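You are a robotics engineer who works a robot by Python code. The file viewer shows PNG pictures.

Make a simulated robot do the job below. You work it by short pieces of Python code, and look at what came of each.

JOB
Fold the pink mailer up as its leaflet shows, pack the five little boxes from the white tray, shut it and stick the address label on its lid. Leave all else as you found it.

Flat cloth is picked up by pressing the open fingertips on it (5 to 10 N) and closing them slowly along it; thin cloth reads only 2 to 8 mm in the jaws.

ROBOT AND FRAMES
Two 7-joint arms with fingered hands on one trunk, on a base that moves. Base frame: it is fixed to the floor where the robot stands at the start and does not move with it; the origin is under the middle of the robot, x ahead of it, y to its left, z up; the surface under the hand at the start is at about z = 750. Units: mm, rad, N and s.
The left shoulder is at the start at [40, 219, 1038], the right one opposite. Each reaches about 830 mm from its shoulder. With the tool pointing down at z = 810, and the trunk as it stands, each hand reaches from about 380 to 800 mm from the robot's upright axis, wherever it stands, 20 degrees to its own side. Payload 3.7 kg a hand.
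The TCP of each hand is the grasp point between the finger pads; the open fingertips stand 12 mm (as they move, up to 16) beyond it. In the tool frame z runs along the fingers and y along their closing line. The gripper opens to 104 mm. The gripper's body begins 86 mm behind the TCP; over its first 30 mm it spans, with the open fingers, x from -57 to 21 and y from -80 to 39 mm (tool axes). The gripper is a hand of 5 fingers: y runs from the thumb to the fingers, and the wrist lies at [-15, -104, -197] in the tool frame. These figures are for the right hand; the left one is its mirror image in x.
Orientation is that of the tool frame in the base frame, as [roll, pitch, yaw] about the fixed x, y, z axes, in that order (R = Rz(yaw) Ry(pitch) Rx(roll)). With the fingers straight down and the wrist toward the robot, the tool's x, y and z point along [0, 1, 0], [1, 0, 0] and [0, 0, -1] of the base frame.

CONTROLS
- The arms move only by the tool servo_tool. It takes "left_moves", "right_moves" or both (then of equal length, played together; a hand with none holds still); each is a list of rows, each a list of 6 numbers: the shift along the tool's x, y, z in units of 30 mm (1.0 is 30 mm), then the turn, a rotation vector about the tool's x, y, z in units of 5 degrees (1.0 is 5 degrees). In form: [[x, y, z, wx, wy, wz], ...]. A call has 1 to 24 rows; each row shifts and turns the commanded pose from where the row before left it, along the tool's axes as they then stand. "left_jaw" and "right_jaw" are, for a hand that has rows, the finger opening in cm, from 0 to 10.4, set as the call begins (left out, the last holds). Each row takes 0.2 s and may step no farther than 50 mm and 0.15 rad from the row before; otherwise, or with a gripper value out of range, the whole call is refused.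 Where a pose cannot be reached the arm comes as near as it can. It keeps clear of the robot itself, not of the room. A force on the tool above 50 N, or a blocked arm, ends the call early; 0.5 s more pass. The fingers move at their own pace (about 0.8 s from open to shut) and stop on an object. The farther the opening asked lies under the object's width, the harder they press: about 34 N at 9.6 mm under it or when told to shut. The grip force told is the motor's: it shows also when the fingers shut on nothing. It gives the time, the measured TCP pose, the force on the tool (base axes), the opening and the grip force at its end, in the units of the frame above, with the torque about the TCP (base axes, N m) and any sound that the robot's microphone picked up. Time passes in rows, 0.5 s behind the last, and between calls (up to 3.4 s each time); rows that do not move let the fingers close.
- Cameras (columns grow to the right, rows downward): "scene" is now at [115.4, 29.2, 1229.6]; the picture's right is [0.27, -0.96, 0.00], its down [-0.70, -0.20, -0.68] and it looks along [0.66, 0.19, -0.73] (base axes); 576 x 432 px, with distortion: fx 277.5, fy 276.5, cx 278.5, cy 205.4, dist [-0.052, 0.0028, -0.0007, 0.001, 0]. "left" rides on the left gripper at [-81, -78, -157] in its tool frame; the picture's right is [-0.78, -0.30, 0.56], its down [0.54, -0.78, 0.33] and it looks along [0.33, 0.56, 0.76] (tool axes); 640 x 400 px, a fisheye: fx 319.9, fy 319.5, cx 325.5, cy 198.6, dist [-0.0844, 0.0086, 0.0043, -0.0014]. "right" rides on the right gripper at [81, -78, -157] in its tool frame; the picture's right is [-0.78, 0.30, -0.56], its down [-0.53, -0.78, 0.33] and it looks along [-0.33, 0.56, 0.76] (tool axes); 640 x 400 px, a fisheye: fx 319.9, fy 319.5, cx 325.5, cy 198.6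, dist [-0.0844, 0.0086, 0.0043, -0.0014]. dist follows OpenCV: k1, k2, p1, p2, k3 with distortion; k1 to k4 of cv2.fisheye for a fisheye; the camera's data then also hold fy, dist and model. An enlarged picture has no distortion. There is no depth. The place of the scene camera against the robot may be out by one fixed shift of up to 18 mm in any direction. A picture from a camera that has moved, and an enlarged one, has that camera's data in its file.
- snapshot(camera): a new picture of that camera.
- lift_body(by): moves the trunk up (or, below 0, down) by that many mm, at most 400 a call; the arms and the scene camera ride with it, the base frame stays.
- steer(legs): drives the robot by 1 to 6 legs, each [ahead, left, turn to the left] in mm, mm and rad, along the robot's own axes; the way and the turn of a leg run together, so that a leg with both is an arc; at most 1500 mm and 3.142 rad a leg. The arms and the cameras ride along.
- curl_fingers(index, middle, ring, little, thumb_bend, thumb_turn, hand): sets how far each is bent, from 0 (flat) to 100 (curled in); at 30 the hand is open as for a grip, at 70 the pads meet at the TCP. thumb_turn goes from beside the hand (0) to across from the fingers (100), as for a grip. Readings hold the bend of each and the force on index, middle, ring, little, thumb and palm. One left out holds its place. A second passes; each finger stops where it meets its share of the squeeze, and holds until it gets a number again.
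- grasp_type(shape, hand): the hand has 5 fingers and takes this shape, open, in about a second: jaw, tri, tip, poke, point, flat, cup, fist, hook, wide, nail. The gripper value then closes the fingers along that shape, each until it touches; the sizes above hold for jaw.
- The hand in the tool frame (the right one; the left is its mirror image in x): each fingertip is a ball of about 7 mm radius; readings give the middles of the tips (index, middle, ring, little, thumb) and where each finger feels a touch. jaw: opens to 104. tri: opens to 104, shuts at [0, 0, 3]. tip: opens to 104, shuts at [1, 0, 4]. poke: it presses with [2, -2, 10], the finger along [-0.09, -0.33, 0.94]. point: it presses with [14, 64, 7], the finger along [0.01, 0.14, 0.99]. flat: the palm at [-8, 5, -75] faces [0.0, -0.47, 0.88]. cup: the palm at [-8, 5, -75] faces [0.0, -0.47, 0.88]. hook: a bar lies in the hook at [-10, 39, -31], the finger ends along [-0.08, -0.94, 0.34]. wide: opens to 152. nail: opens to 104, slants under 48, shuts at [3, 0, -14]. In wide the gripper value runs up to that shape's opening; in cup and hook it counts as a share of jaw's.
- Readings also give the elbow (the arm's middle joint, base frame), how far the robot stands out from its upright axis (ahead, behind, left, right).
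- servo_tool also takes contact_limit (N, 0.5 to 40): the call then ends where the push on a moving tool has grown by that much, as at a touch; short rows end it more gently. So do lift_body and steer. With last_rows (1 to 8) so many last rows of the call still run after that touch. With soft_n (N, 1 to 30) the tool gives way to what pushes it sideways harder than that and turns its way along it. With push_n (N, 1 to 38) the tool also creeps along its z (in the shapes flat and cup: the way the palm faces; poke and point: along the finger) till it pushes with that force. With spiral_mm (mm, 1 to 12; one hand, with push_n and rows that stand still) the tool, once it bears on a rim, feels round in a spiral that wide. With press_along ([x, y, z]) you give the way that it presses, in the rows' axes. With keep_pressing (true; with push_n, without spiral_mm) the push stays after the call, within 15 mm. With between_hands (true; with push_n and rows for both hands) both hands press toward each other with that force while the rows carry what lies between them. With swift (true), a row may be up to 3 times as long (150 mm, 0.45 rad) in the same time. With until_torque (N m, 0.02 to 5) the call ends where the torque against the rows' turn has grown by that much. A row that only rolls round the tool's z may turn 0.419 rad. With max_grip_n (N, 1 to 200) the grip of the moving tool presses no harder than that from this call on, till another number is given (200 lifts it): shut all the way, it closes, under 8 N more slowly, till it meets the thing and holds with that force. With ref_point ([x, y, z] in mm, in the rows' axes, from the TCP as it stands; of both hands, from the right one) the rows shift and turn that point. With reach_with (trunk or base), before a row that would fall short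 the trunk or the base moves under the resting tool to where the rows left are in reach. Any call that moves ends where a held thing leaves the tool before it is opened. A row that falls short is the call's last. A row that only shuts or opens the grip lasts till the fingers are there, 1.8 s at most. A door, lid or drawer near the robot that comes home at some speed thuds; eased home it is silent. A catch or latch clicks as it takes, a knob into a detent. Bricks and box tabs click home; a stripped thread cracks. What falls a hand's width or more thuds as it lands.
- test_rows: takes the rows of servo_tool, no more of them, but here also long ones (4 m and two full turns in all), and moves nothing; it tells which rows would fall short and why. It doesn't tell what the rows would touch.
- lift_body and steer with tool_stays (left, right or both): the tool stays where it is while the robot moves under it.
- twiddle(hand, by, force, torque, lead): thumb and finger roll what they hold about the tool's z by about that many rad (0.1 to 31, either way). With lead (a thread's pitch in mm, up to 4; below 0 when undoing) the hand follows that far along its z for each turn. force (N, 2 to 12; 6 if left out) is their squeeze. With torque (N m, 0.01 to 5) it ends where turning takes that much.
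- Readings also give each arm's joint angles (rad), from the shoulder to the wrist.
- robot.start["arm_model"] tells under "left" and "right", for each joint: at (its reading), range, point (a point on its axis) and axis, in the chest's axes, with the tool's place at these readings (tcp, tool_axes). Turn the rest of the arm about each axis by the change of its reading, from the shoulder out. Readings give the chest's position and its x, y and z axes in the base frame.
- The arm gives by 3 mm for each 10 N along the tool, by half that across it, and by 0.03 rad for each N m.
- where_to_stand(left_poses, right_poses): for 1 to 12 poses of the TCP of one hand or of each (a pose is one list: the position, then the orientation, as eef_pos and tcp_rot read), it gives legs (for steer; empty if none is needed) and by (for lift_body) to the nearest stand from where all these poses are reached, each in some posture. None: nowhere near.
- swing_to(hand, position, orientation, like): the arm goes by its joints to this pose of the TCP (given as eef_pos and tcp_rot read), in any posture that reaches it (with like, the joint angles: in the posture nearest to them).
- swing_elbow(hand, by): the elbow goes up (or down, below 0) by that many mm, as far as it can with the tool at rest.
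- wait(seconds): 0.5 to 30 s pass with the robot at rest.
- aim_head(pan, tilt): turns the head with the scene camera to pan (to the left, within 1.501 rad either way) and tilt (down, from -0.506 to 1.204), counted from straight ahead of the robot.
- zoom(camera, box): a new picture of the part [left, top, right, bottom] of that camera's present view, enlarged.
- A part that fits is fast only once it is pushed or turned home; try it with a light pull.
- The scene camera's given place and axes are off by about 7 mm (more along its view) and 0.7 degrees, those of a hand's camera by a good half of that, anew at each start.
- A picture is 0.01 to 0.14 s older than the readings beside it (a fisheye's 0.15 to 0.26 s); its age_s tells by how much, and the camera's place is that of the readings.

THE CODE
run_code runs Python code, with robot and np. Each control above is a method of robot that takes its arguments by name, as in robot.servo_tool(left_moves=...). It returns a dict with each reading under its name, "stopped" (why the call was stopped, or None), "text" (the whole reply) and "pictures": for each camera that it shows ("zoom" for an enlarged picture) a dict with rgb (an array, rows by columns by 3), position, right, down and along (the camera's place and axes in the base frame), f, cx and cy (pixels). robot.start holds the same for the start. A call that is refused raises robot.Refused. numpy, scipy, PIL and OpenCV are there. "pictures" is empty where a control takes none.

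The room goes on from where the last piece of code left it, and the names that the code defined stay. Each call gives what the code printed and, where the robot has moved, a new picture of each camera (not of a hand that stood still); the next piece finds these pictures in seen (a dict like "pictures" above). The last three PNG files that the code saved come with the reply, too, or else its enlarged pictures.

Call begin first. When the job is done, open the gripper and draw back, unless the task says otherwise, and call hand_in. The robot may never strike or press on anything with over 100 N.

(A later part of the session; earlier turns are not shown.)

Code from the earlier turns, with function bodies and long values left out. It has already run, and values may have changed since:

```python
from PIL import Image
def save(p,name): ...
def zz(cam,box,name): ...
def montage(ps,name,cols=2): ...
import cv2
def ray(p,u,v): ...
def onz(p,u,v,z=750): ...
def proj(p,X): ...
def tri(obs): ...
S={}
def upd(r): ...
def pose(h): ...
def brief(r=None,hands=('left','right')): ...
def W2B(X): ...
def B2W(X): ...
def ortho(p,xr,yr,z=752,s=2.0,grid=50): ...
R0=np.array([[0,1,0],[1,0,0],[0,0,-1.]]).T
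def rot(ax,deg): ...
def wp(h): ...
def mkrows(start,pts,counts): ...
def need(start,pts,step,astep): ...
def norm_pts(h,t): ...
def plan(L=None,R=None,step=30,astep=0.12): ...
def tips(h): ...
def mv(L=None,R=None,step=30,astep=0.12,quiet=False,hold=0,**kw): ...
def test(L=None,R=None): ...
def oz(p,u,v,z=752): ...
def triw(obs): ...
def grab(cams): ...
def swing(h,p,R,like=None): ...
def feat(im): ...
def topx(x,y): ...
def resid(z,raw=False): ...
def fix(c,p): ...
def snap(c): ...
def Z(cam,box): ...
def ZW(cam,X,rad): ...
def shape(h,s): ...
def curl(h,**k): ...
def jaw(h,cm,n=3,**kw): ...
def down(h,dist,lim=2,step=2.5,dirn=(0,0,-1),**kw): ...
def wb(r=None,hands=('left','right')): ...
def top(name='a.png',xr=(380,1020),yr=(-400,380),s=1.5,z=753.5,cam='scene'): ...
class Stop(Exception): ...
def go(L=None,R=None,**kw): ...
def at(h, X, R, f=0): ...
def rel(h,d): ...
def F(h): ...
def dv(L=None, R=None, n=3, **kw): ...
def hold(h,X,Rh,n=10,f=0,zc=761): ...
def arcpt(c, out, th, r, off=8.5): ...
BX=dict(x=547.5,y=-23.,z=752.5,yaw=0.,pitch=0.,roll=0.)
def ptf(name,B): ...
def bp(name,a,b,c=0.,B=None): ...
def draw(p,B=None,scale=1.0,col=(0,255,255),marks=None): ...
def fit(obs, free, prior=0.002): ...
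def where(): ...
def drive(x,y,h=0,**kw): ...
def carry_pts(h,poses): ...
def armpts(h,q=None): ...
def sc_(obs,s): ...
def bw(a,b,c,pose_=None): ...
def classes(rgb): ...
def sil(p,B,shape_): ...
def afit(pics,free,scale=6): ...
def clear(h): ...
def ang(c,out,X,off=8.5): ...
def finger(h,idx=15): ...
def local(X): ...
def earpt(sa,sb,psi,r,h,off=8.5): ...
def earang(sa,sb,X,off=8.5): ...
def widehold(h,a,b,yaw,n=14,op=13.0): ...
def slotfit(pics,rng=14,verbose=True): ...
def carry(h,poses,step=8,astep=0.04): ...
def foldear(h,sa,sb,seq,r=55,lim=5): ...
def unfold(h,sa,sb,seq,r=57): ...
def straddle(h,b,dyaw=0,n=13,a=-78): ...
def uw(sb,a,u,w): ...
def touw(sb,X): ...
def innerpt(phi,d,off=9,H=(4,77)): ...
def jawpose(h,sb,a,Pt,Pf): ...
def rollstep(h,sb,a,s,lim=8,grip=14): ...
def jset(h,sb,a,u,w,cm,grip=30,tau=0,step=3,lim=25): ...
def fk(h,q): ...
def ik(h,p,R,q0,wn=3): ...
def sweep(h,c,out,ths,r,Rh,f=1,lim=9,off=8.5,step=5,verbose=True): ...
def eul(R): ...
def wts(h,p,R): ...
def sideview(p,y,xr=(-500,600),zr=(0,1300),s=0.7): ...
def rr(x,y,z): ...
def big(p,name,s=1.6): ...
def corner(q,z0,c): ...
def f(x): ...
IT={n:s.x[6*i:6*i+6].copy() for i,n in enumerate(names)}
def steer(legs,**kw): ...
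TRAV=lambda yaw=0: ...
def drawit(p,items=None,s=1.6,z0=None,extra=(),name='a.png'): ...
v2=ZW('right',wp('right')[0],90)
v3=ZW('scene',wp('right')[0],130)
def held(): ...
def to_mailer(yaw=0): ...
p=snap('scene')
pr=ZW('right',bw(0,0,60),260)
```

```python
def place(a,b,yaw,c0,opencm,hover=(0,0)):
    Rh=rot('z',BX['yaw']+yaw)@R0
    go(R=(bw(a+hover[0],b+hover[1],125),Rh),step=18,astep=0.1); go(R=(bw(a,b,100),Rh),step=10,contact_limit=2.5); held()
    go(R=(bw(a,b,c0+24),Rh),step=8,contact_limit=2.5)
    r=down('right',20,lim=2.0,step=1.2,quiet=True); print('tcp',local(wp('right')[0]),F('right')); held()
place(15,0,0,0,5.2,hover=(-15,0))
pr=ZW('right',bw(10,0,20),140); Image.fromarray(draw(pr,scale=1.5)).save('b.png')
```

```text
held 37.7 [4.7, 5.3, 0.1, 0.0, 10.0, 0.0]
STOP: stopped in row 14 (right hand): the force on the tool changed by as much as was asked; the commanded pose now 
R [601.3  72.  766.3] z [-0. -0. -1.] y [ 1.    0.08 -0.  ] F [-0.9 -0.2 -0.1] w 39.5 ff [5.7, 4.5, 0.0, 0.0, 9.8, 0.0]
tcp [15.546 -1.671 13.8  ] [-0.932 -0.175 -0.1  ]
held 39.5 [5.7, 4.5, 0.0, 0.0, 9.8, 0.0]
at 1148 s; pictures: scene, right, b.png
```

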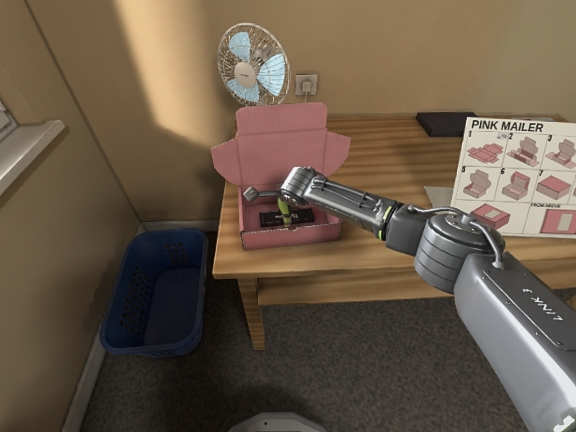

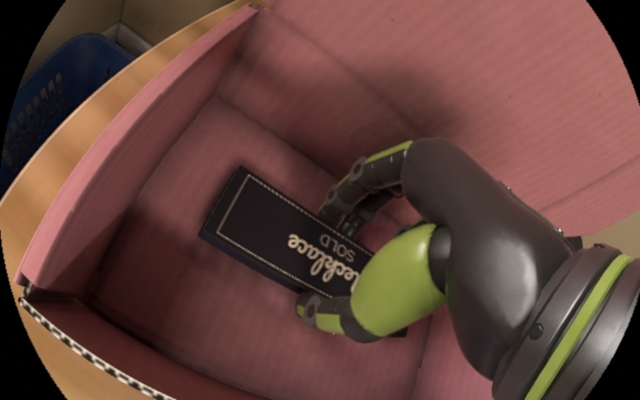

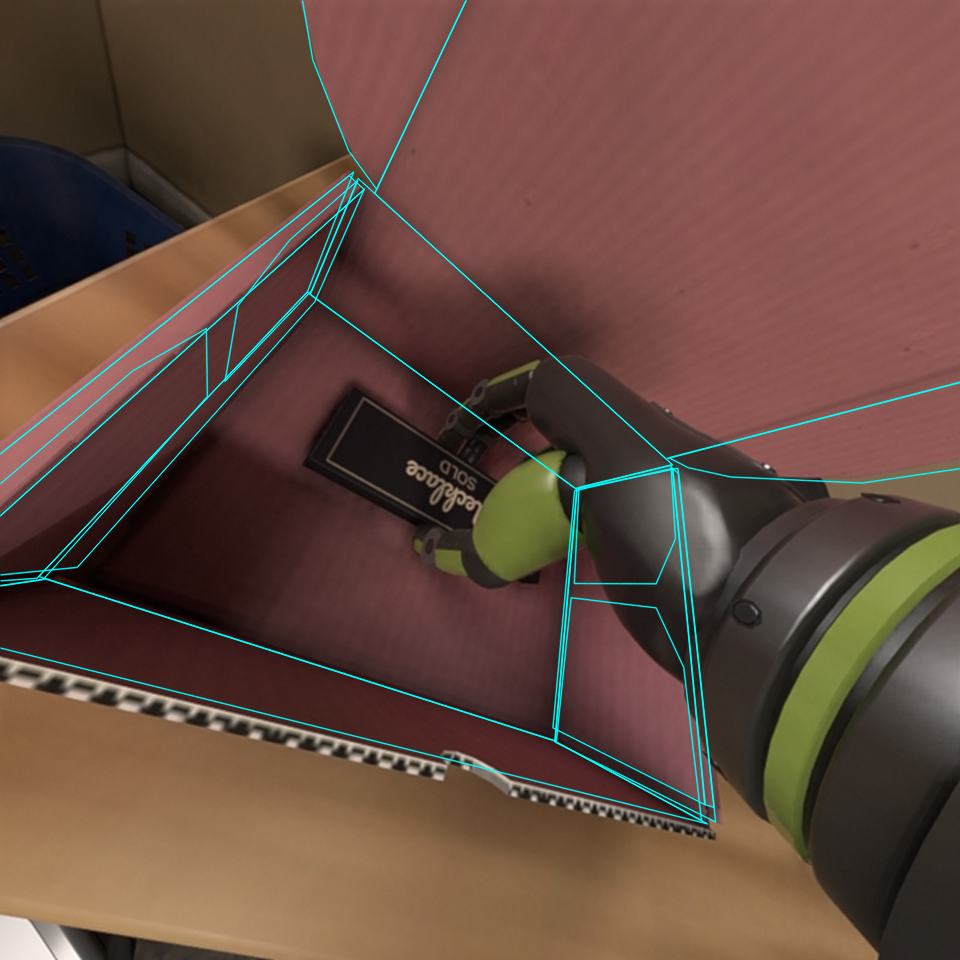

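```python
def release(cm,back=(-15,0)):
    jaw('right',cm,n=4); held(); l=local(wp('right')[0]); R=wp('right')[1]
    go(R=(bw(l[0],l[1],l[2]+25),R),step=6,contact_limit=3); go(R=(bw(l[0]+back[0],l[1]+back[1],125),R),step=12,contact_limit=3)
def to_tray():
    go(R=TRAV(10),step=25,astep=0.12); print(S['stands out'])
    drive(-60,-838,0); 
    go(R=(rr(400,-400,930),rot('z',0)@R0),step=25)
    drive(325,-838,0); assert abs(where()[1]+838)<16,where()
    steer([[0,0,0.5-where()[2]]]); print(clear('right'),clear('left'))
release(5.2)
pr=ZW('right',bw(10,0,20),120); Image.fromarray(draw(pr,scale=1.5)).save('b.png')
to_tray()
q=IT['slide']; Rh=rot('z',q[2])@R0
jaw('right',5.8)
go(R=(np.array([q[0]-8,q[1],830.]),Rh),step=20,astep=0.1); robot.wait(seconds=0.5)
print(clear('right'),tips('right')[[0,1,4]])
Z0=755.5
v=ZW('right',(q[0]-10,q[1]+30,770),110); T=tips('right')[[0,1,4]]; drawit(v,items=['slide','brooch','earring','bangle'],extra=list(T*[1,1,0]+[0,0,762]))
```

```text
held 51.7 [0.0, 0.2, 0.1, 0.1, 0.1, 0.0]
[521.0, 352.0, 580.0, 565.0]
robot [ -48.333 -845.151    0.027] [521.0, 352.0, 580.0, 566.0]
robot [ 320.896 -845.01    -0.002] [468.0, 352.0, 580.0, 603.0]
robot [ 320.56  -840.826    0.496]
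{'leaf': 202, 'fan': 961, 'sill': 1767, 'elbow': [610.0, -1300.0, 1158.0]} {'leaf': 322, 'fan': 886, 'sill': 1229, 'elbow': [11.0, -792.0, 1013.0]}
{'leaf': 257, 'fan': 981, 'sill': 1793, 'elbow': [695.0, -1227.0, 1100.0]} [[ 1091.265 -1082.845   822.984]
 [ 1090.72  -1100.338   822.401]
 [ 1018.978 -1091.414   824.007]]
at 1176 s; pictures: scene, right, left, b.png, a.png
```

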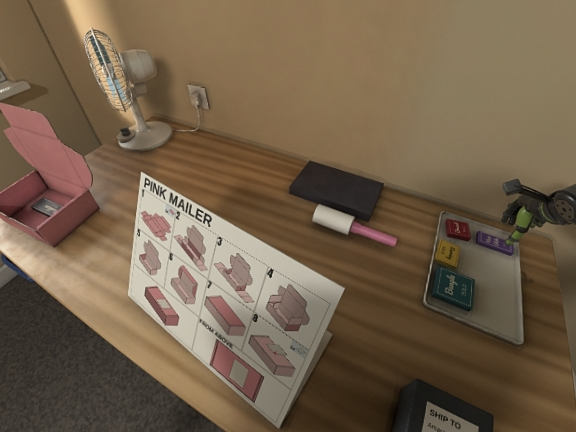

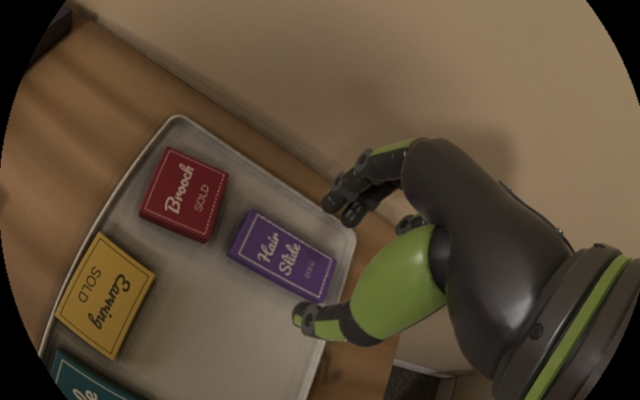

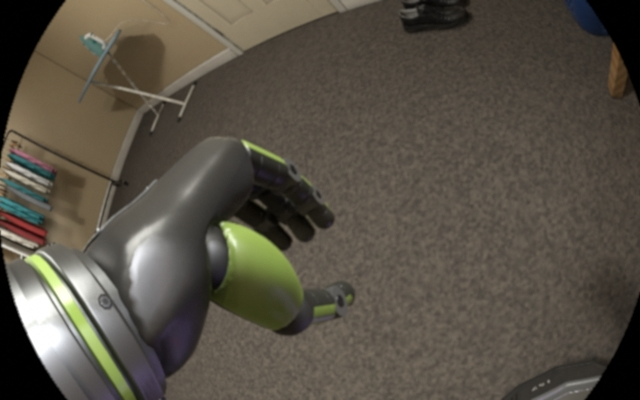

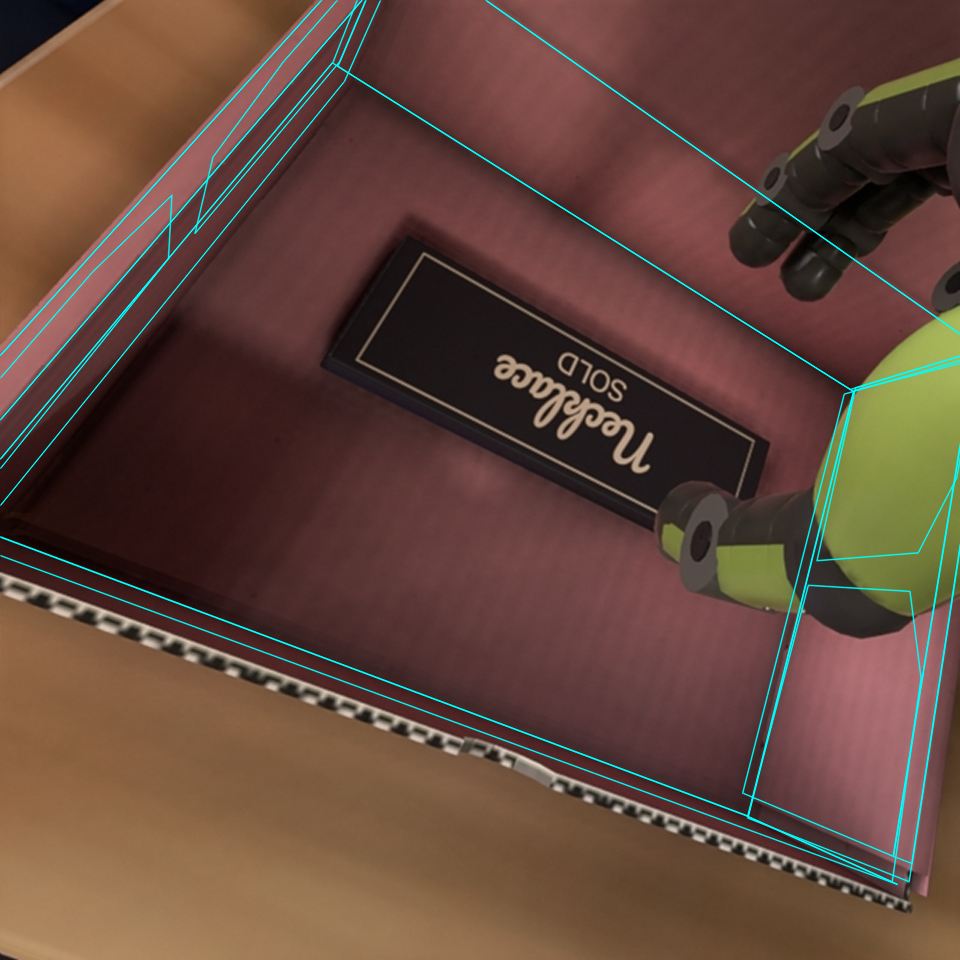

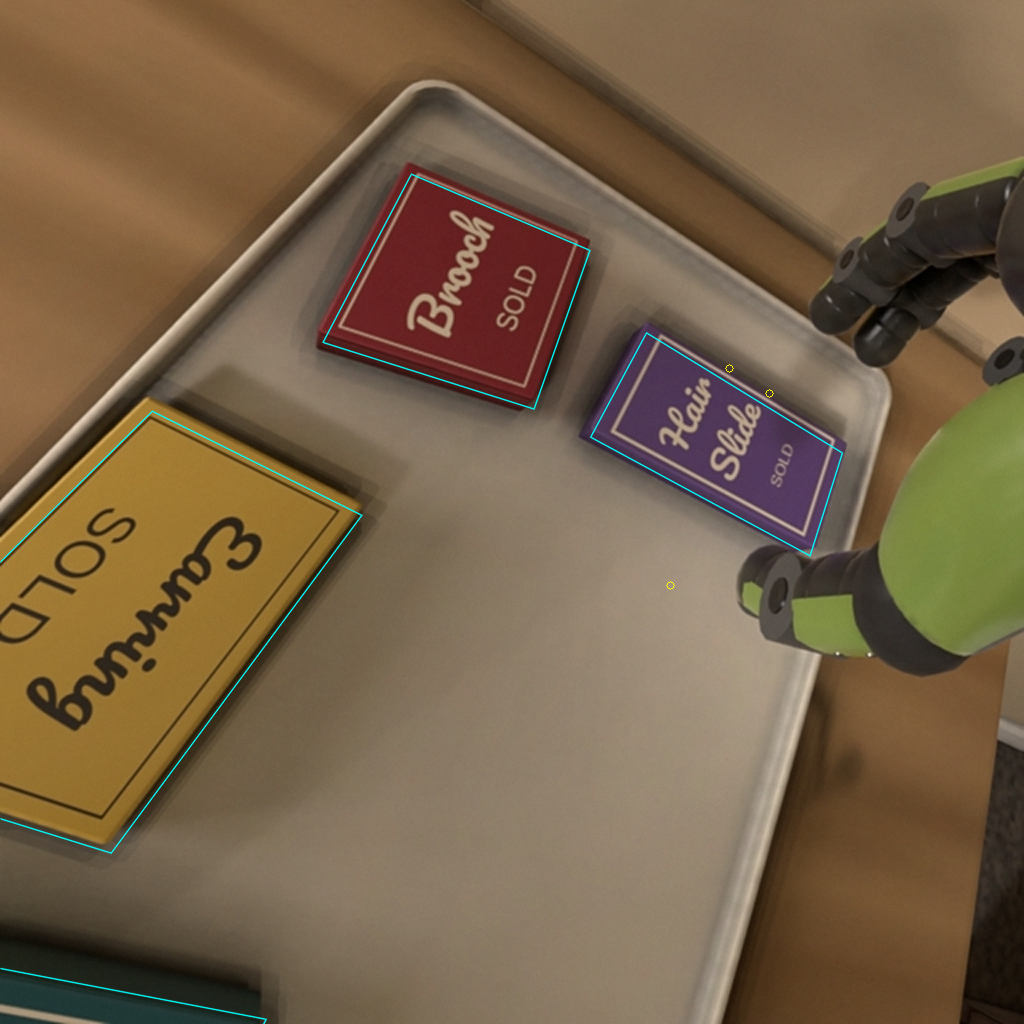

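```python
def pick(x,y,yaw,closecm,grip=10):
    Rh=rot('z',yaw)@R0
    go(R=(np.array([x,y,800.]),Rh),step=10); go(R=(np.array([x,y,779.]),Rh),step=4,contact_limit=2.5,hold=2)
    p=wp('right')[0]; print('pre',p)
    r=mv(R=(np.array([x,y,763.]),Rh),step=1.2,contact_limit=2.5,quiet=True); T=tips('right')[[0,1,4]]; print(T,S['right_finger forces'])
    if T[:,2].max()>764.2: raise Stop('high')
    jaw('right',closecm,n=6,max_grip_n=grip); held(); print(F('right'))
    go(R=rel('right',[0,0,12]),step=3); go(R=rel('right',[0,0,45]),step=8,hold=3); held(); print(S.get('right_mean force'))
    big(ZW('right',wp('right')[0],90),'a.png',1.3); big(ZW('scene',wp('right')[0]-[40,-30,20],170),'b.png',1.5)
pick(q[0]+1.5,q[1],q[2],2.4)
```

```text
pre [ 1066.577 -1091.385   779.9  ]
STOP: stopped in row 15 (right hand): the force on the tool changed by as much as was asked; the commanded pose now 
R [ 1065.9 -1090.5   766.5] z [ 0.    0.01 -1.  ] y [ 1.   -0.03  0.  ] F [-1.3  1.3  1.6] w 57.0 ff [0.0, 2.5, 0.0, 0.0, 0.0, 0.0]
[[ 1102.143 -1082.241   762.568]
 [ 1100.528 -1100.708   762.844]
 [ 1029.79  -1090.245   763.533]] [0.0, 2.5, 0.0, 0.0, 0.0, 0.0]
held 35.0 [4.7, 4.3, 0.0, 0.1, 9.9, 0.0]
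[-0.437 -0.243  1.4  ]
held 35.1 [4.8, 4.4, 0.0, 0.0, 9.2, 0.1]
[0.0, 0.31, -0.14]
at 1188 s; pictures: scene, right, a.png, b.png
```

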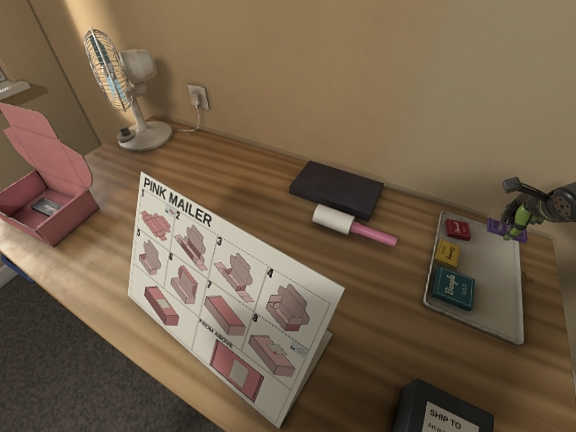

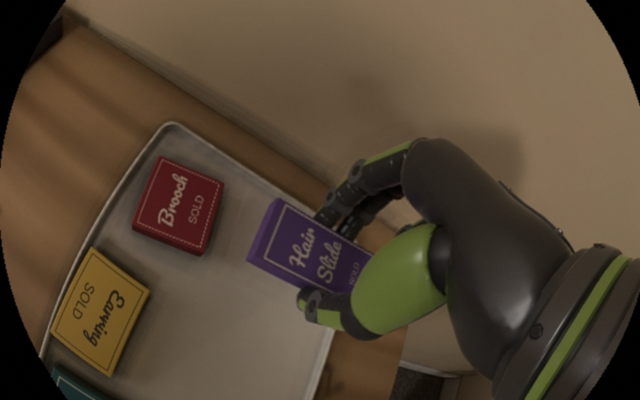

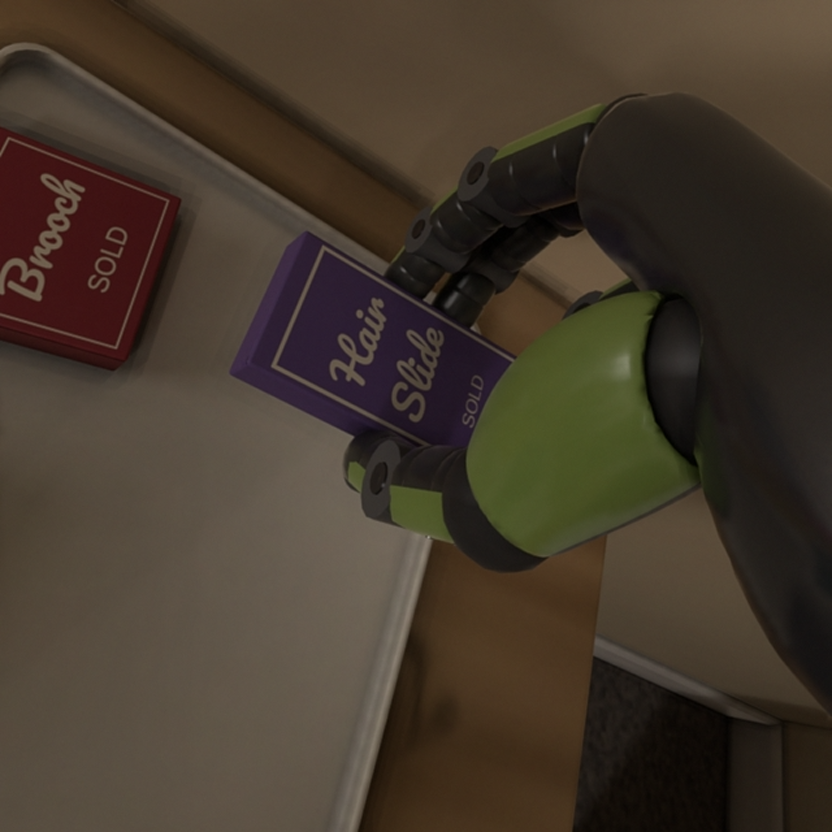

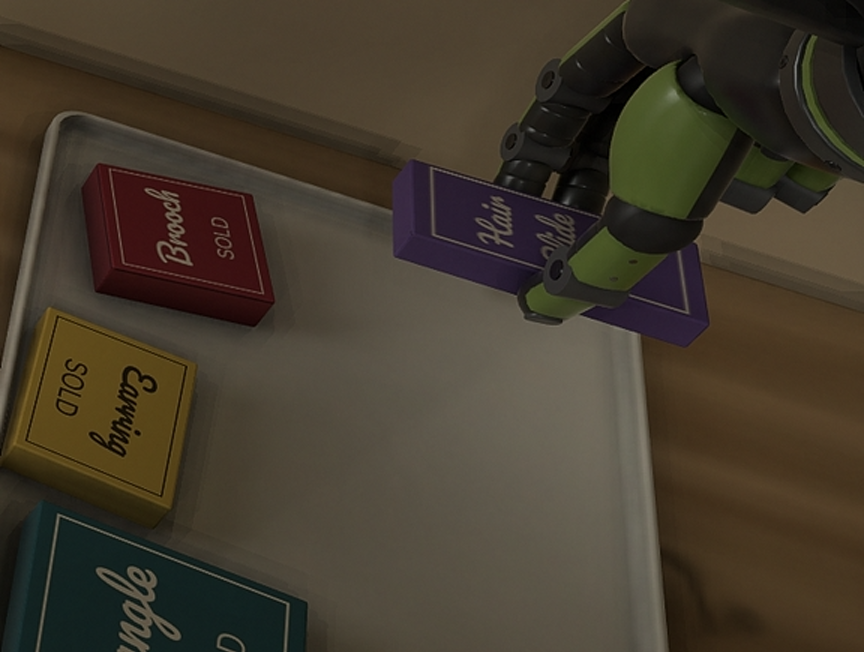

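```python
to_mailer(0)
if abs(where()[2])>0.06: steer([[0,0,-where()[2]]])
Rh=rot('z',BX['yaw'])@R0
go(R=(bw(0,0,125),Rh),step=18,astep=0.1); go(R=(bw(14,0,100),Rh),step=10,contact_limit=2.5); go(R=(bw(14,0,55),Rh),step=8,contact_limit=2.5); held()
pr=ZW('right',bw(10,0,20),110); Image.fromarray(draw(pr,scale=1.5)).save('b.png')
big(ZW('scene',bw(10,0,30),130),'a.png')
```

```text
{'leaf': 255, 'fan': 1005, 'sill': 1795, 'elbow': [590.0, -1310.0, 1169.0]}
robot [ 317.365 -843.518    0.002]
robot [ -52.254 -832.502   -0.011] [457.0, 354.0, 580.0, 598.0]
held 34.0 [5.0, 4.1, 0.0, 0.0, 9.1, 0.1]
[510.0, 356.0, 580.0, 556.0]
robot [-55.418 126.078  -0.02 ] [511.0, 355.0, 580.0, 557.0]
held 34.0 [4.6, 4.6, 0.0, 0.1, 9.1, 0.0]
held 34.5 [4.4, 4.8, 0.1, 0.0, 9.3, 0.1]
at 1214 s; pictures: scene, right, left, b.png, a.png
```

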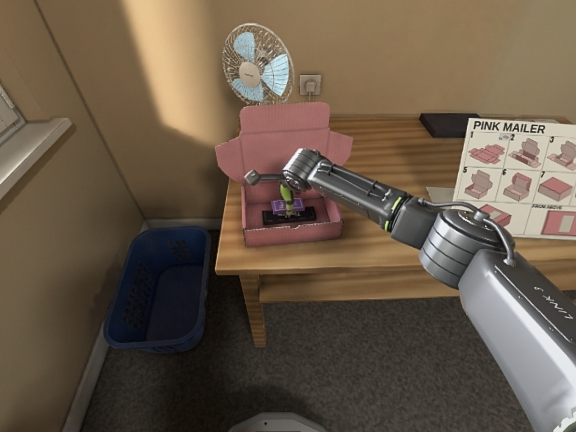

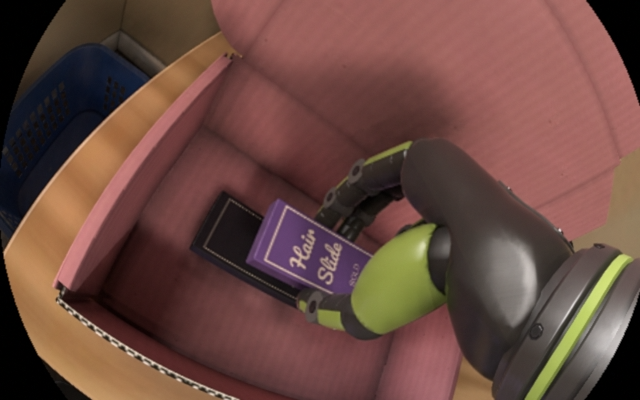

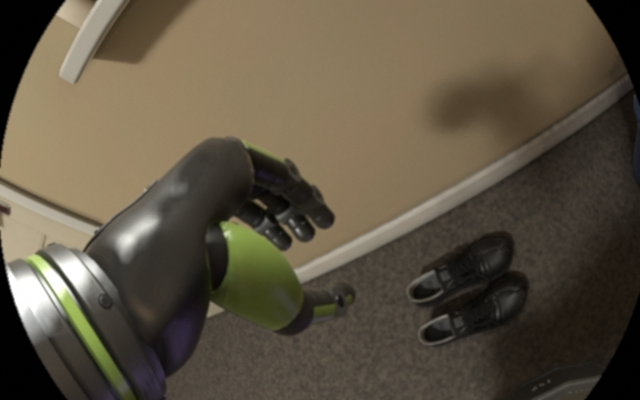

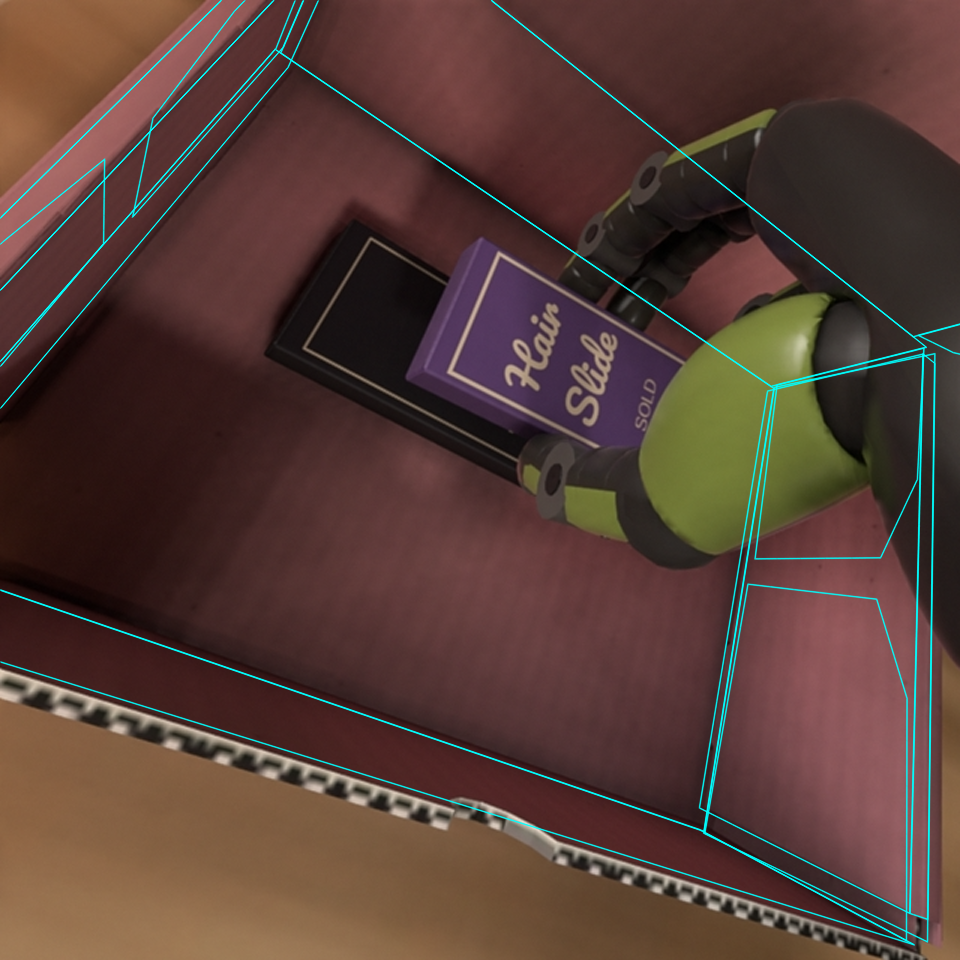

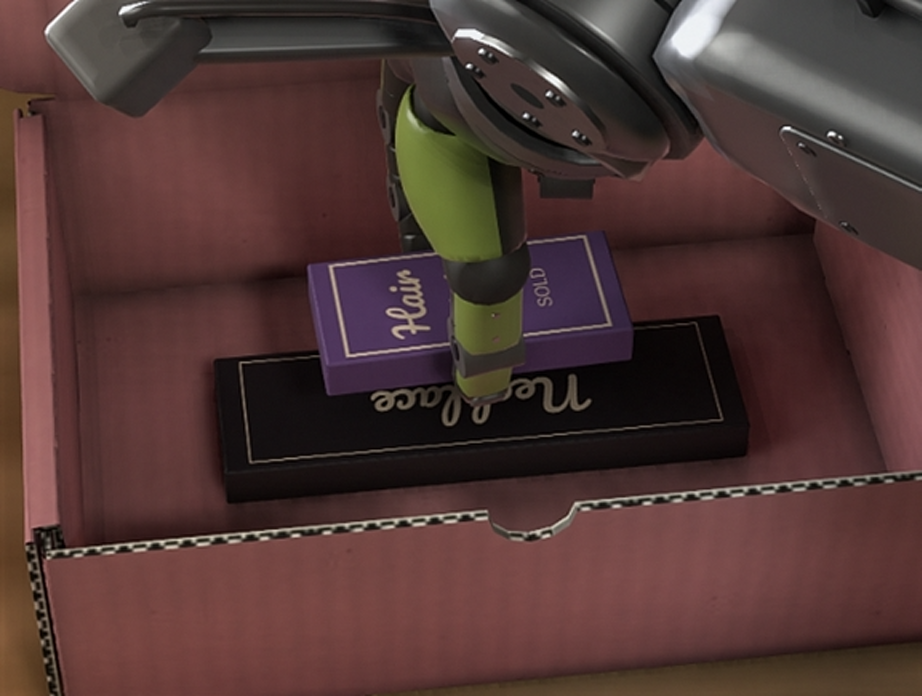

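```python
go(R=(bw(14,0,36),Rh),step=5,contact_limit=2.5)
r=down('right',16,lim=2.0,step=1.2,quiet=True); print('tcp',local(wp('right')[0]),F('right')); held()
release(5.0,back=(-30,0))
pr=ZW('right',bw(10,0,20),110); Image.fromarray(draw(pr,scale=1.5)).save('b.png')
RP=rot('z',BX['yaw'])@rot('y',-10)@rot('z',97)@R0
go(R=(bw(-32,0,125),RP),step=15,astep=0.1); print(clear('right'),local(tips('right')))
go(R=(bw(-30,0,30),RP),step=8,contact_limit=2.5); print(local(tips('right')))
pr=ZW('right',bw(10,0,20),110); Image.fromarray(draw(pr,scale=1.5)).save('c.png')
```

```text
STOP: stopped in row 12 (right hand): the force on the tool changed by as much as was asked; the commanded pose now 
R [601.3  72.6 779.4] z [-0.  0. -1.] y [ 1.    0.07 -0.  ] F [-0.6 -0.2  0.3] w 34.3 ff [4.6, 4.3, 0.0, 0.0, 9.0, 0.1]
tcp [15.575 -1.063 26.9  ] [-0.635 -0.216  0.3  ]
held 34.3 [4.6, 4.3, 0.0, 0.0, 9.0, 0.1]
held 50.3 [0.0, 0.0, 0.1, 0.1, 0.0, 0.0]
{'leaf': 293, 'fan': 259, 'sill': 711, 'elbow': [284.0, -145.0, 1076.0]} [[-43.304  31.811 116.906]
 [-25.548  33.8   119.812]
 [-15.646  -1.873 183.112]
 [ -5.746  -2.191 191.048]
 [-26.86  -31.589 121.527]]
[[-41.707  30.512  23.701]
 [-23.942  32.45   26.588]
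 [-14.004  -3.606  89.665]
 [ -4.091  -3.989  97.582]
 [-25.381 -32.946  27.93 ]]
at 1233 s; pictures: scene, right, b.png, c.png
```

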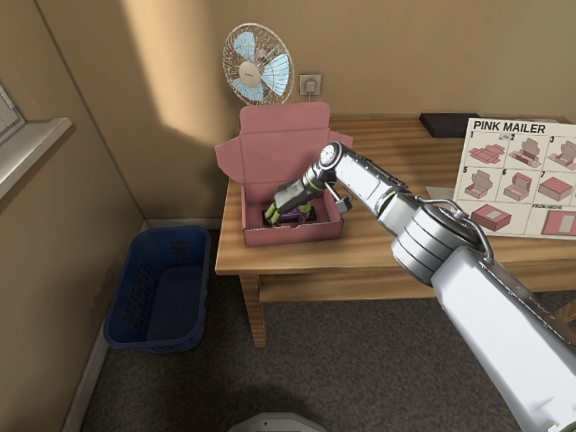

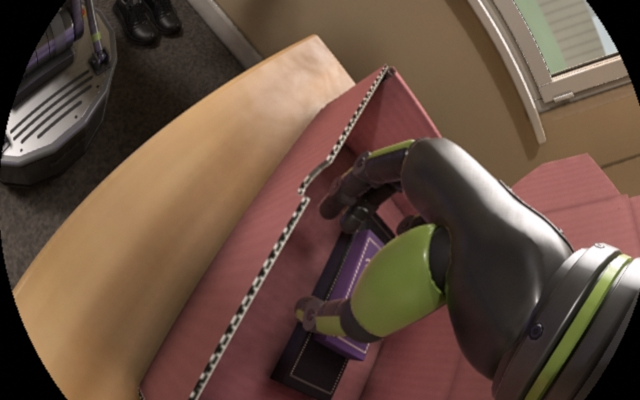

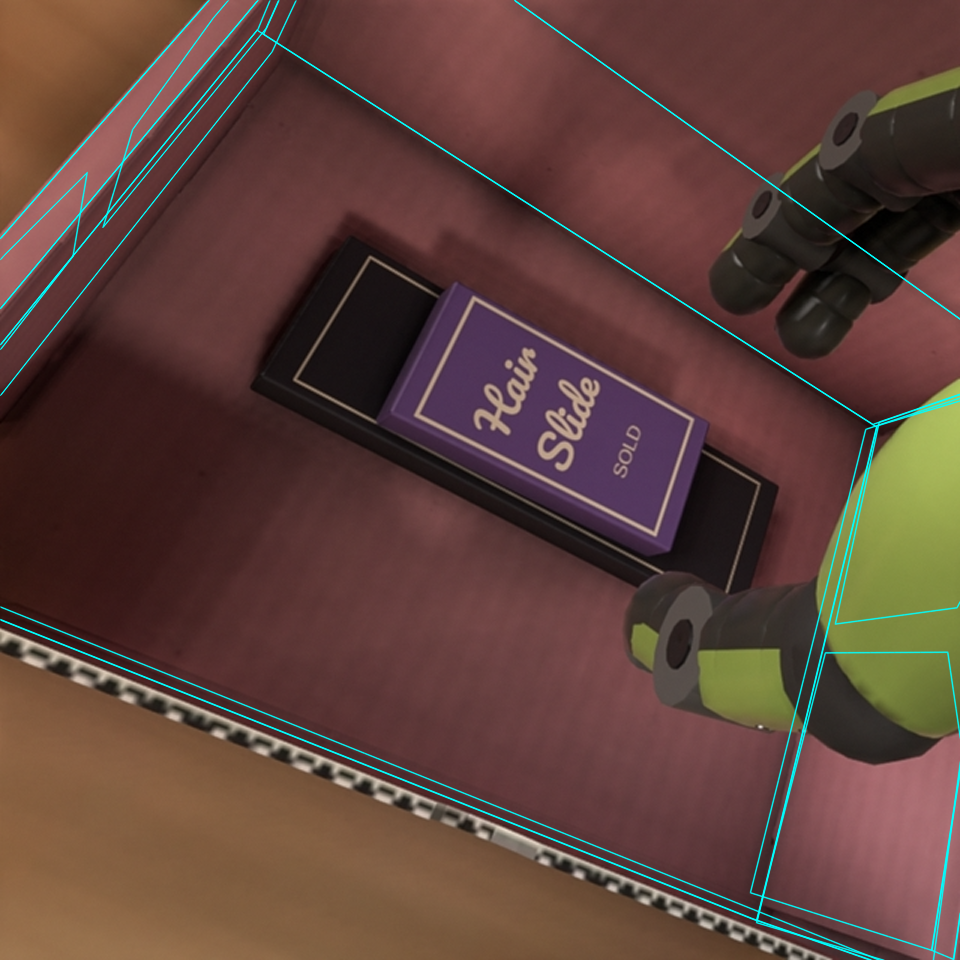

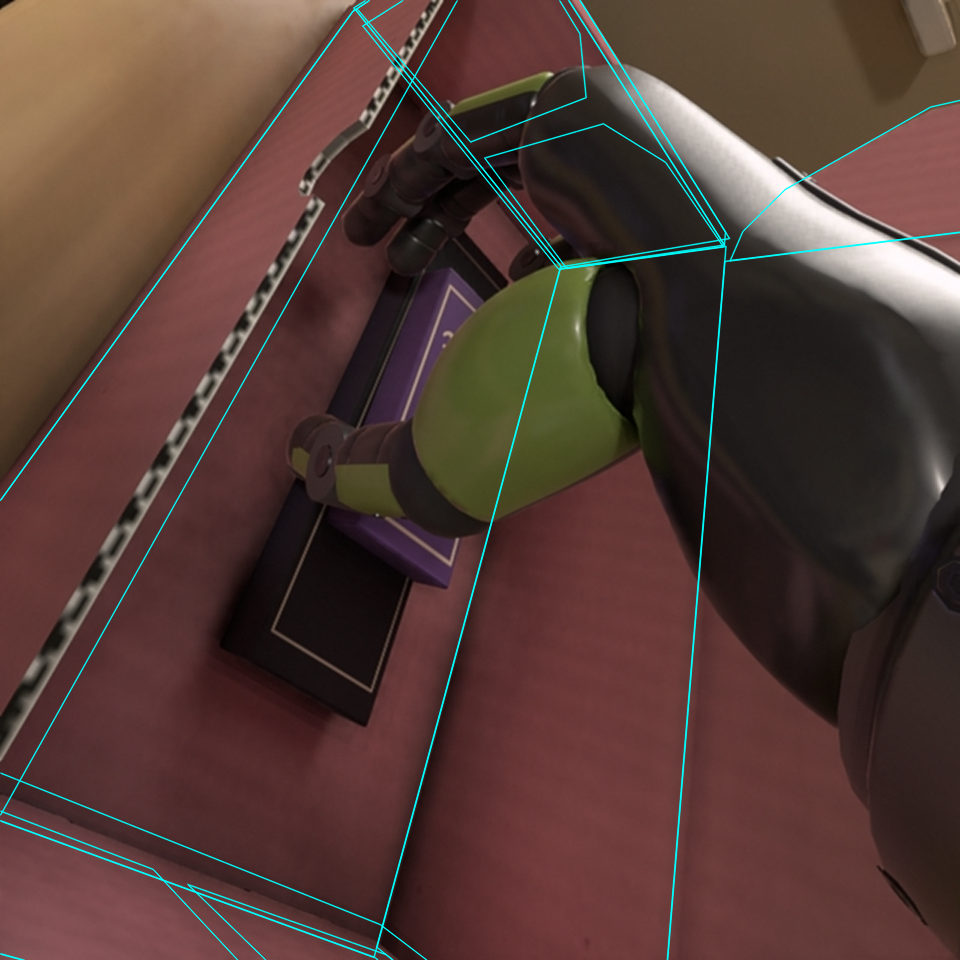

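```python
RP=rot('z',BX['yaw'])@rot('y',-5)@rot('z',97)@R0
go(R=(bw(-27,0,15.5),RP),step=4,contact_limit=2.5,hold=2); print(local(tips('right'))[[0,1,4]])
r=mv(R=(bw(17,0,15.5),RP),step=3,contact_limit=2.5,hold=2); print(local(tips('right'))[[0,1,4]])
go(R=(bw(0,0,20),RP),step=6); go(R=(bw(-20,0,125),RP),step=15)
go(R=(bw(-50,-20,135),rot('z',20)@R0),step=15); robot.wait(seconds=0.5)
pr=ZW('right',bw(10,0,20),130); Image.fromarray(draw(pr,scale=1.5)).save('b.png')
def bview(p,c=14,name='c.png',s=3.4):
    As=np.arange(100,-100,-1/s); Bs=np.arange(135,-135,-1/s); Bb,Aa=np.meshgrid(Bs,As)
    P=np.stack([Aa.ravel(),Bb.ravel(),np.full(Aa.size,c)],1)@rot('z',BX['yaw']).T+[BX['x'],BX['y'],BX['z']]
    uv=proj(p,W2B(P)).reshape(Aa.shape+(2,)).astype(np.float32); im=cv2.remap(p['rgb'],uv[...,0],uv[...,1],cv2.INTER_CUBIC)
    im=np.clip(im*1.4,0,255).astype(np.uint8)
    for a in range(-80,100,20): v=int((100-a)*s); cv2.line(im,(0,v),(10,v),(0,255,255),1); cv2.putText(im,str(a),(12,v+4),0,0.4,(0,255,255),1)
    for b in range(-120,121,20): u=int((135-b)*s); cv2.line(im,(u,0),(u,10),(0,255,255),1); cv2.putText(im,str(b),(u-10,22),0,0.4,(0,255,255),1)
    cv2.rectangle(im,(int(21*s),int(22*s)),(int(249*s),int(178*s)),(0,255,255),1)
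    Image.fromarray(im).save(name)
bview(pr)
```

```text
> right hand out of reach, approached as far as the arm can: row 2 (row 2: joint 4 at its end (1 is at the shoulder); short by 3.0 mm and 0.017 rad)
L [-145.   644.5  677.1] z [-0.  0. -1.] y [-0.07  1.    0.  ] F [-0.3 -0.2 -0.3] w 35.2 ff [0.0, 0.0, 0.0, 0.0, 0.0, 0.0]
R [554.9  69.9 776.8] z [ 0.15  0.02 -0.99] y [-0.2   0.98 -0.01] F [-0.3  0.5 -0.2] w 50.3 ff [0.1, 0.0, 0.0, 0.0, 0.1, 0.1]
Traceback (most recent call last):
  File "code136", line 2, in <module>
    go(R=(bw(-27,0,15.5),RP),step=4,contact_limit=2.5,hold=2); print(local(tips('right'))[[0,1,4]])
    ~~^^^^^^^^^^^^^^^^^^^^^^^^^^^^^^^^^^^^^^^^^^^^^^^^^^^^^^^
  File "code23", line 10, in go
    wb(r); raise Stop('reach')
           ^^^^^^^^^^^^^^^^^^^
Stop: reach
at 1233 s; pictures: scene, right
```

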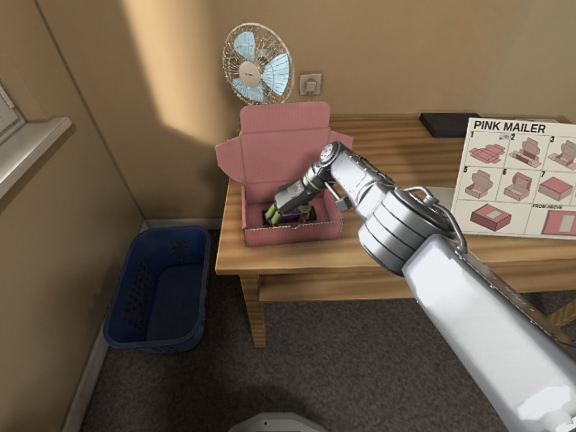

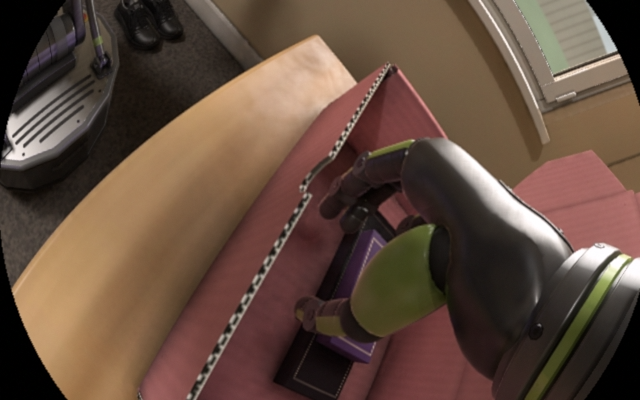

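```python
go(R=(bw(-35,0,60),rot('z',BX['yaw'])@rot('y',-10)@rot('z',97)@R0),step=8); go(R=(bw(-160,0,135),RP),step=20) if False else None
go(R=(bw(-35,0,125),RP),step=15); go(R=(bw(-160,0,135),RP),step=20)
drive(75,130,0); print(clear('right'),clear('left'))
go(R=(bw(-30,0,125),RP),step=15); go(R=(bw(-28,0,35),RP),step=10,contact_limit=2.5)
go(R=(bw(-27,0,15.5),RP),step=4,contact_limit=2.5,hold=2); print(local(tips('right'))[[0,1,4]])
r=mv(R=(bw(17,0,15.5),RP),step=3,contact_limit=2.5,hold=2); print(local(tips('right'))[[0,1,4]])
go(R=(bw(0,0,20),RP),step=6); go(R=(bw(-20,0,125),RP),step=15)
go(R=(bw(-50,-40,145),rot('z',20)@R0),step=15); robot.wait(seconds=0.5)
pr=ZW('right',bw(10,0,20),130); Image.fromarray(draw(pr,scale=1.5)).save('b.png')
def bview(p,c=14,name='c.png',s=3.4):
    As=np.arange(100,-100,-1/s); Bs=np.arange(135,-135,-1/s); Bb,Aa=np.meshgrid(Bs,As)
    P=np.stack([Aa.ravel(),Bb.ravel(),np.full(Aa.size,c)],1)@rot('z',BX['yaw']).T+[BX['x'],BX['y'],BX['z']]
    uv=proj(p,W2B(P)).reshape(Aa.shape+(2,)).astype(np.float32); im=cv2.remap(p['rgb'],uv[...,0],uv[...,1],cv2.INTER_CUBIC)
    im=np.clip(im*1.4,0,255).astype(np.uint8)
    for a in range(-80,100,20): v=int((100-a)*s); cv2.line(im,(0,v),(10,v),(0,255,255),1); cv2.putText(im,str(a),(12,v+4),0,0.4,(0,255,255),1)
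    for b in range(-120,121,20): u=int((135-b)*s); cv2.line(im,(u,0),(u,10),(0,255,255),1); cv2.putText(im,str(b),(u-10,22),0,0.4,(0,255,255),1)
    cv2.rectangle(im,(int(21*s),int(22*s)),(int(249*s),int(178*s)),(0,255,255),1)
    Image.fromarray(im).save(name)
bview(pr)
```

```text
robot [ 72.682 123.991   0.003] [556.0, 350.0, 581.0, 441.0]
{'leaf': 200, 'fan': 248, 'sill': 709, 'elbow': [375.0, -241.0, 1052.0]} {'leaf': 820, 'fan': 715, 'sill': 138, 'elbow': [-170.0, 318.0, 1012.0]}
[[-38.465  30.234  10.809]
 [-20.528  32.249  12.185]
 [-21.574 -33.15   13.719]]
R [601.5  74.7 766.4] z [ 0.09  0.   -1.  ] y [-0.2   0.98 -0.01] F [ 0.1 -0.2  0.1] w 50.3 ff [0.0, 0.1, 0.0, 0.0, 0.2, 0.1]
[[  3.213  31.328   8.809]
 [ 21.15   33.343  10.185]
 [ 20.104 -32.056  11.719]]
at 1256 s; pictures: scene, right, left, b.png, c.png
```

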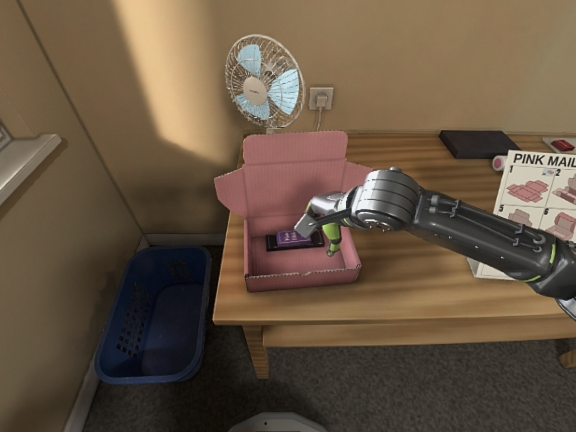

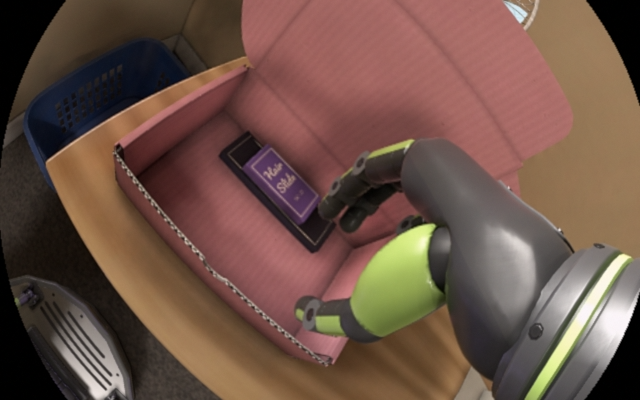

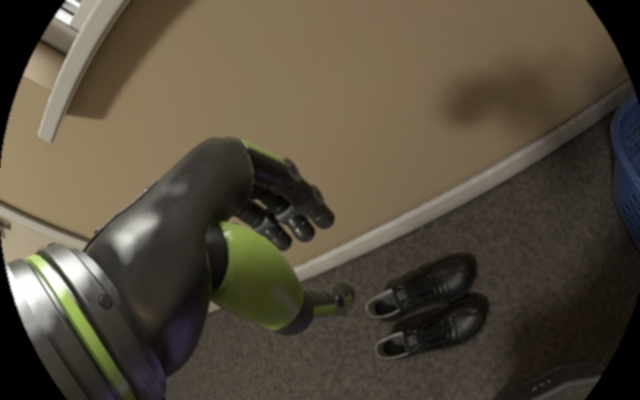

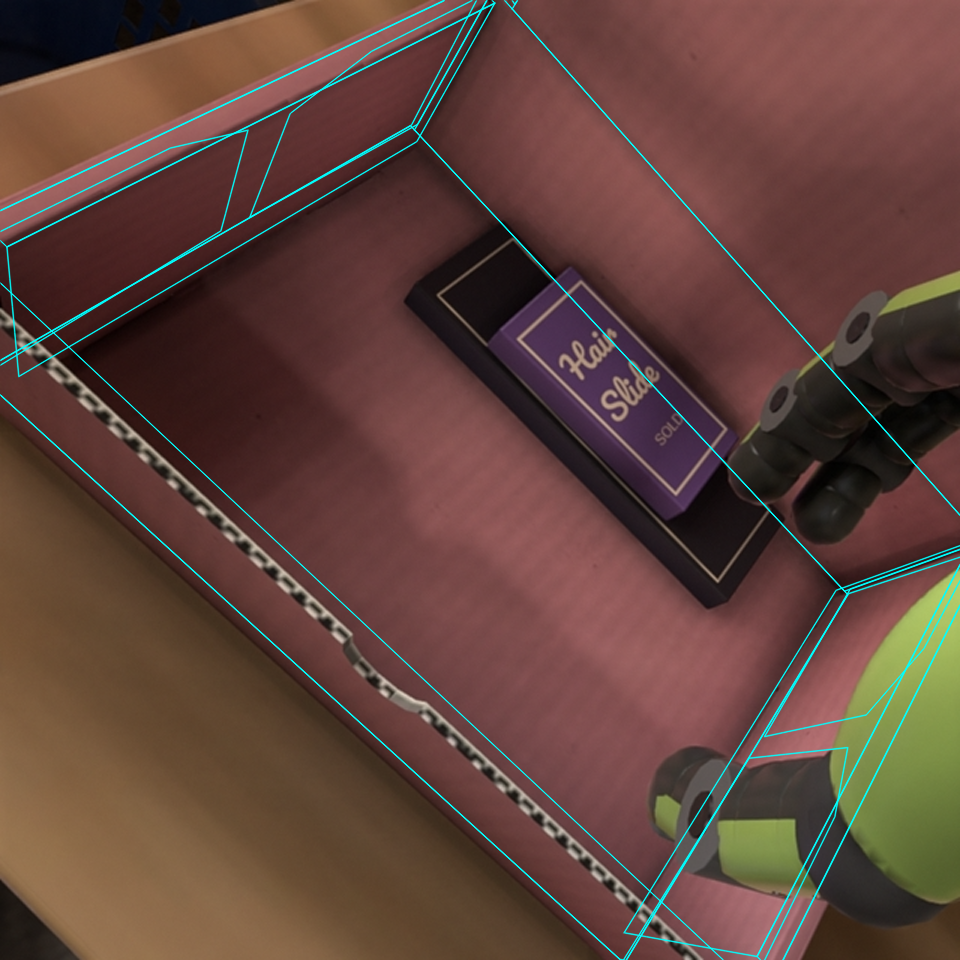

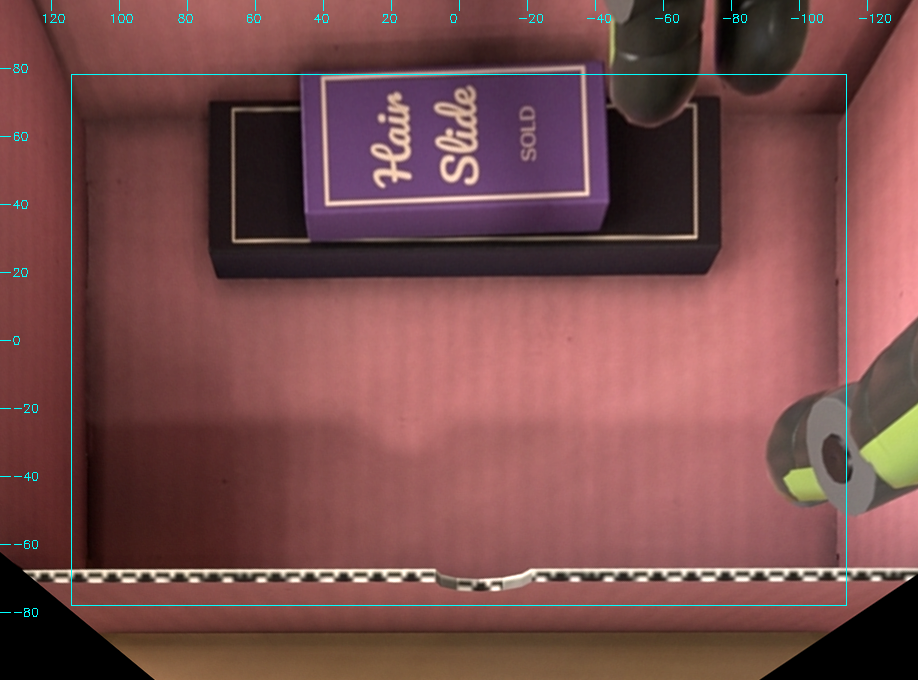

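```python
def to_tray():
    go(R=TRAV(10),step=25,astep=0.12); print(S['stands out'])
    if where()[0]>-30: drive(-60,where()[1],0)
    drive(-60,-838,0)
    go(R=(rr(400,-400,930),rot('z',0)@R0),step=25)
    drive(325,-836,0); assert abs(where()[1]+838)<18,where()
    steer([[0,0,0.5-where()[2]]]); print(clear('right'),clear('left'))
to_tray()
q=IT['brooch']; Rh=rot('z',q[2])@R0
jaw('right',6.6)
go(R=(np.array([q[0]-8,q[1],830.]),Rh),step=20,astep=0.1); go(R=(np.array([q[0]+1,q[1],795.]),Rh),step=10); robot.wait(seconds=0.5)
print(clear('right'),tips('right')[[0,1,4]])
Z0=756.5
v=ZW('right',(q[0]-25,q[1],770),90); T=tips('right')[[0,1,4]]; drawit(v,items=['brooch','earring','bangle'],extra=list(T*[1,1,0]+[0,0,768]))
```

```text
[517.0, 352.0, 580.0, 564.0]
robot [-61.168 129.792   0.002] [517.0, 352.0, 580.0, 564.0]
robot [ -58.24  -834.207    0.002] [517.0, 352.0, 581.0, 563.0]
robot [ 313.729 -838.377   -0.001] [469.0, 353.0, 580.0, 604.0]
robot [ 316.867 -840.522    0.497]
{'leaf': 201, 'fan': 961, 'sill': 1766, 'elbow': [608.0, -1296.0, 1165.0]} {'leaf': 325, 'fan': 887, 'sill': 1226, 'elbow': [10.0, -791.0, 1011.0]}
{'leaf': 250, 'fan': 907, 'sill': 1740, 'elbow': [714.0, -1171.0, 1048.0]} [[ 1107.366  -983.942   793.024]
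 [ 1110.469 -1002.586   793.124]
 [ 1027.817 -1007.558   793.275]]
at 1279 s; pictures: scene, right, left, a.png
```

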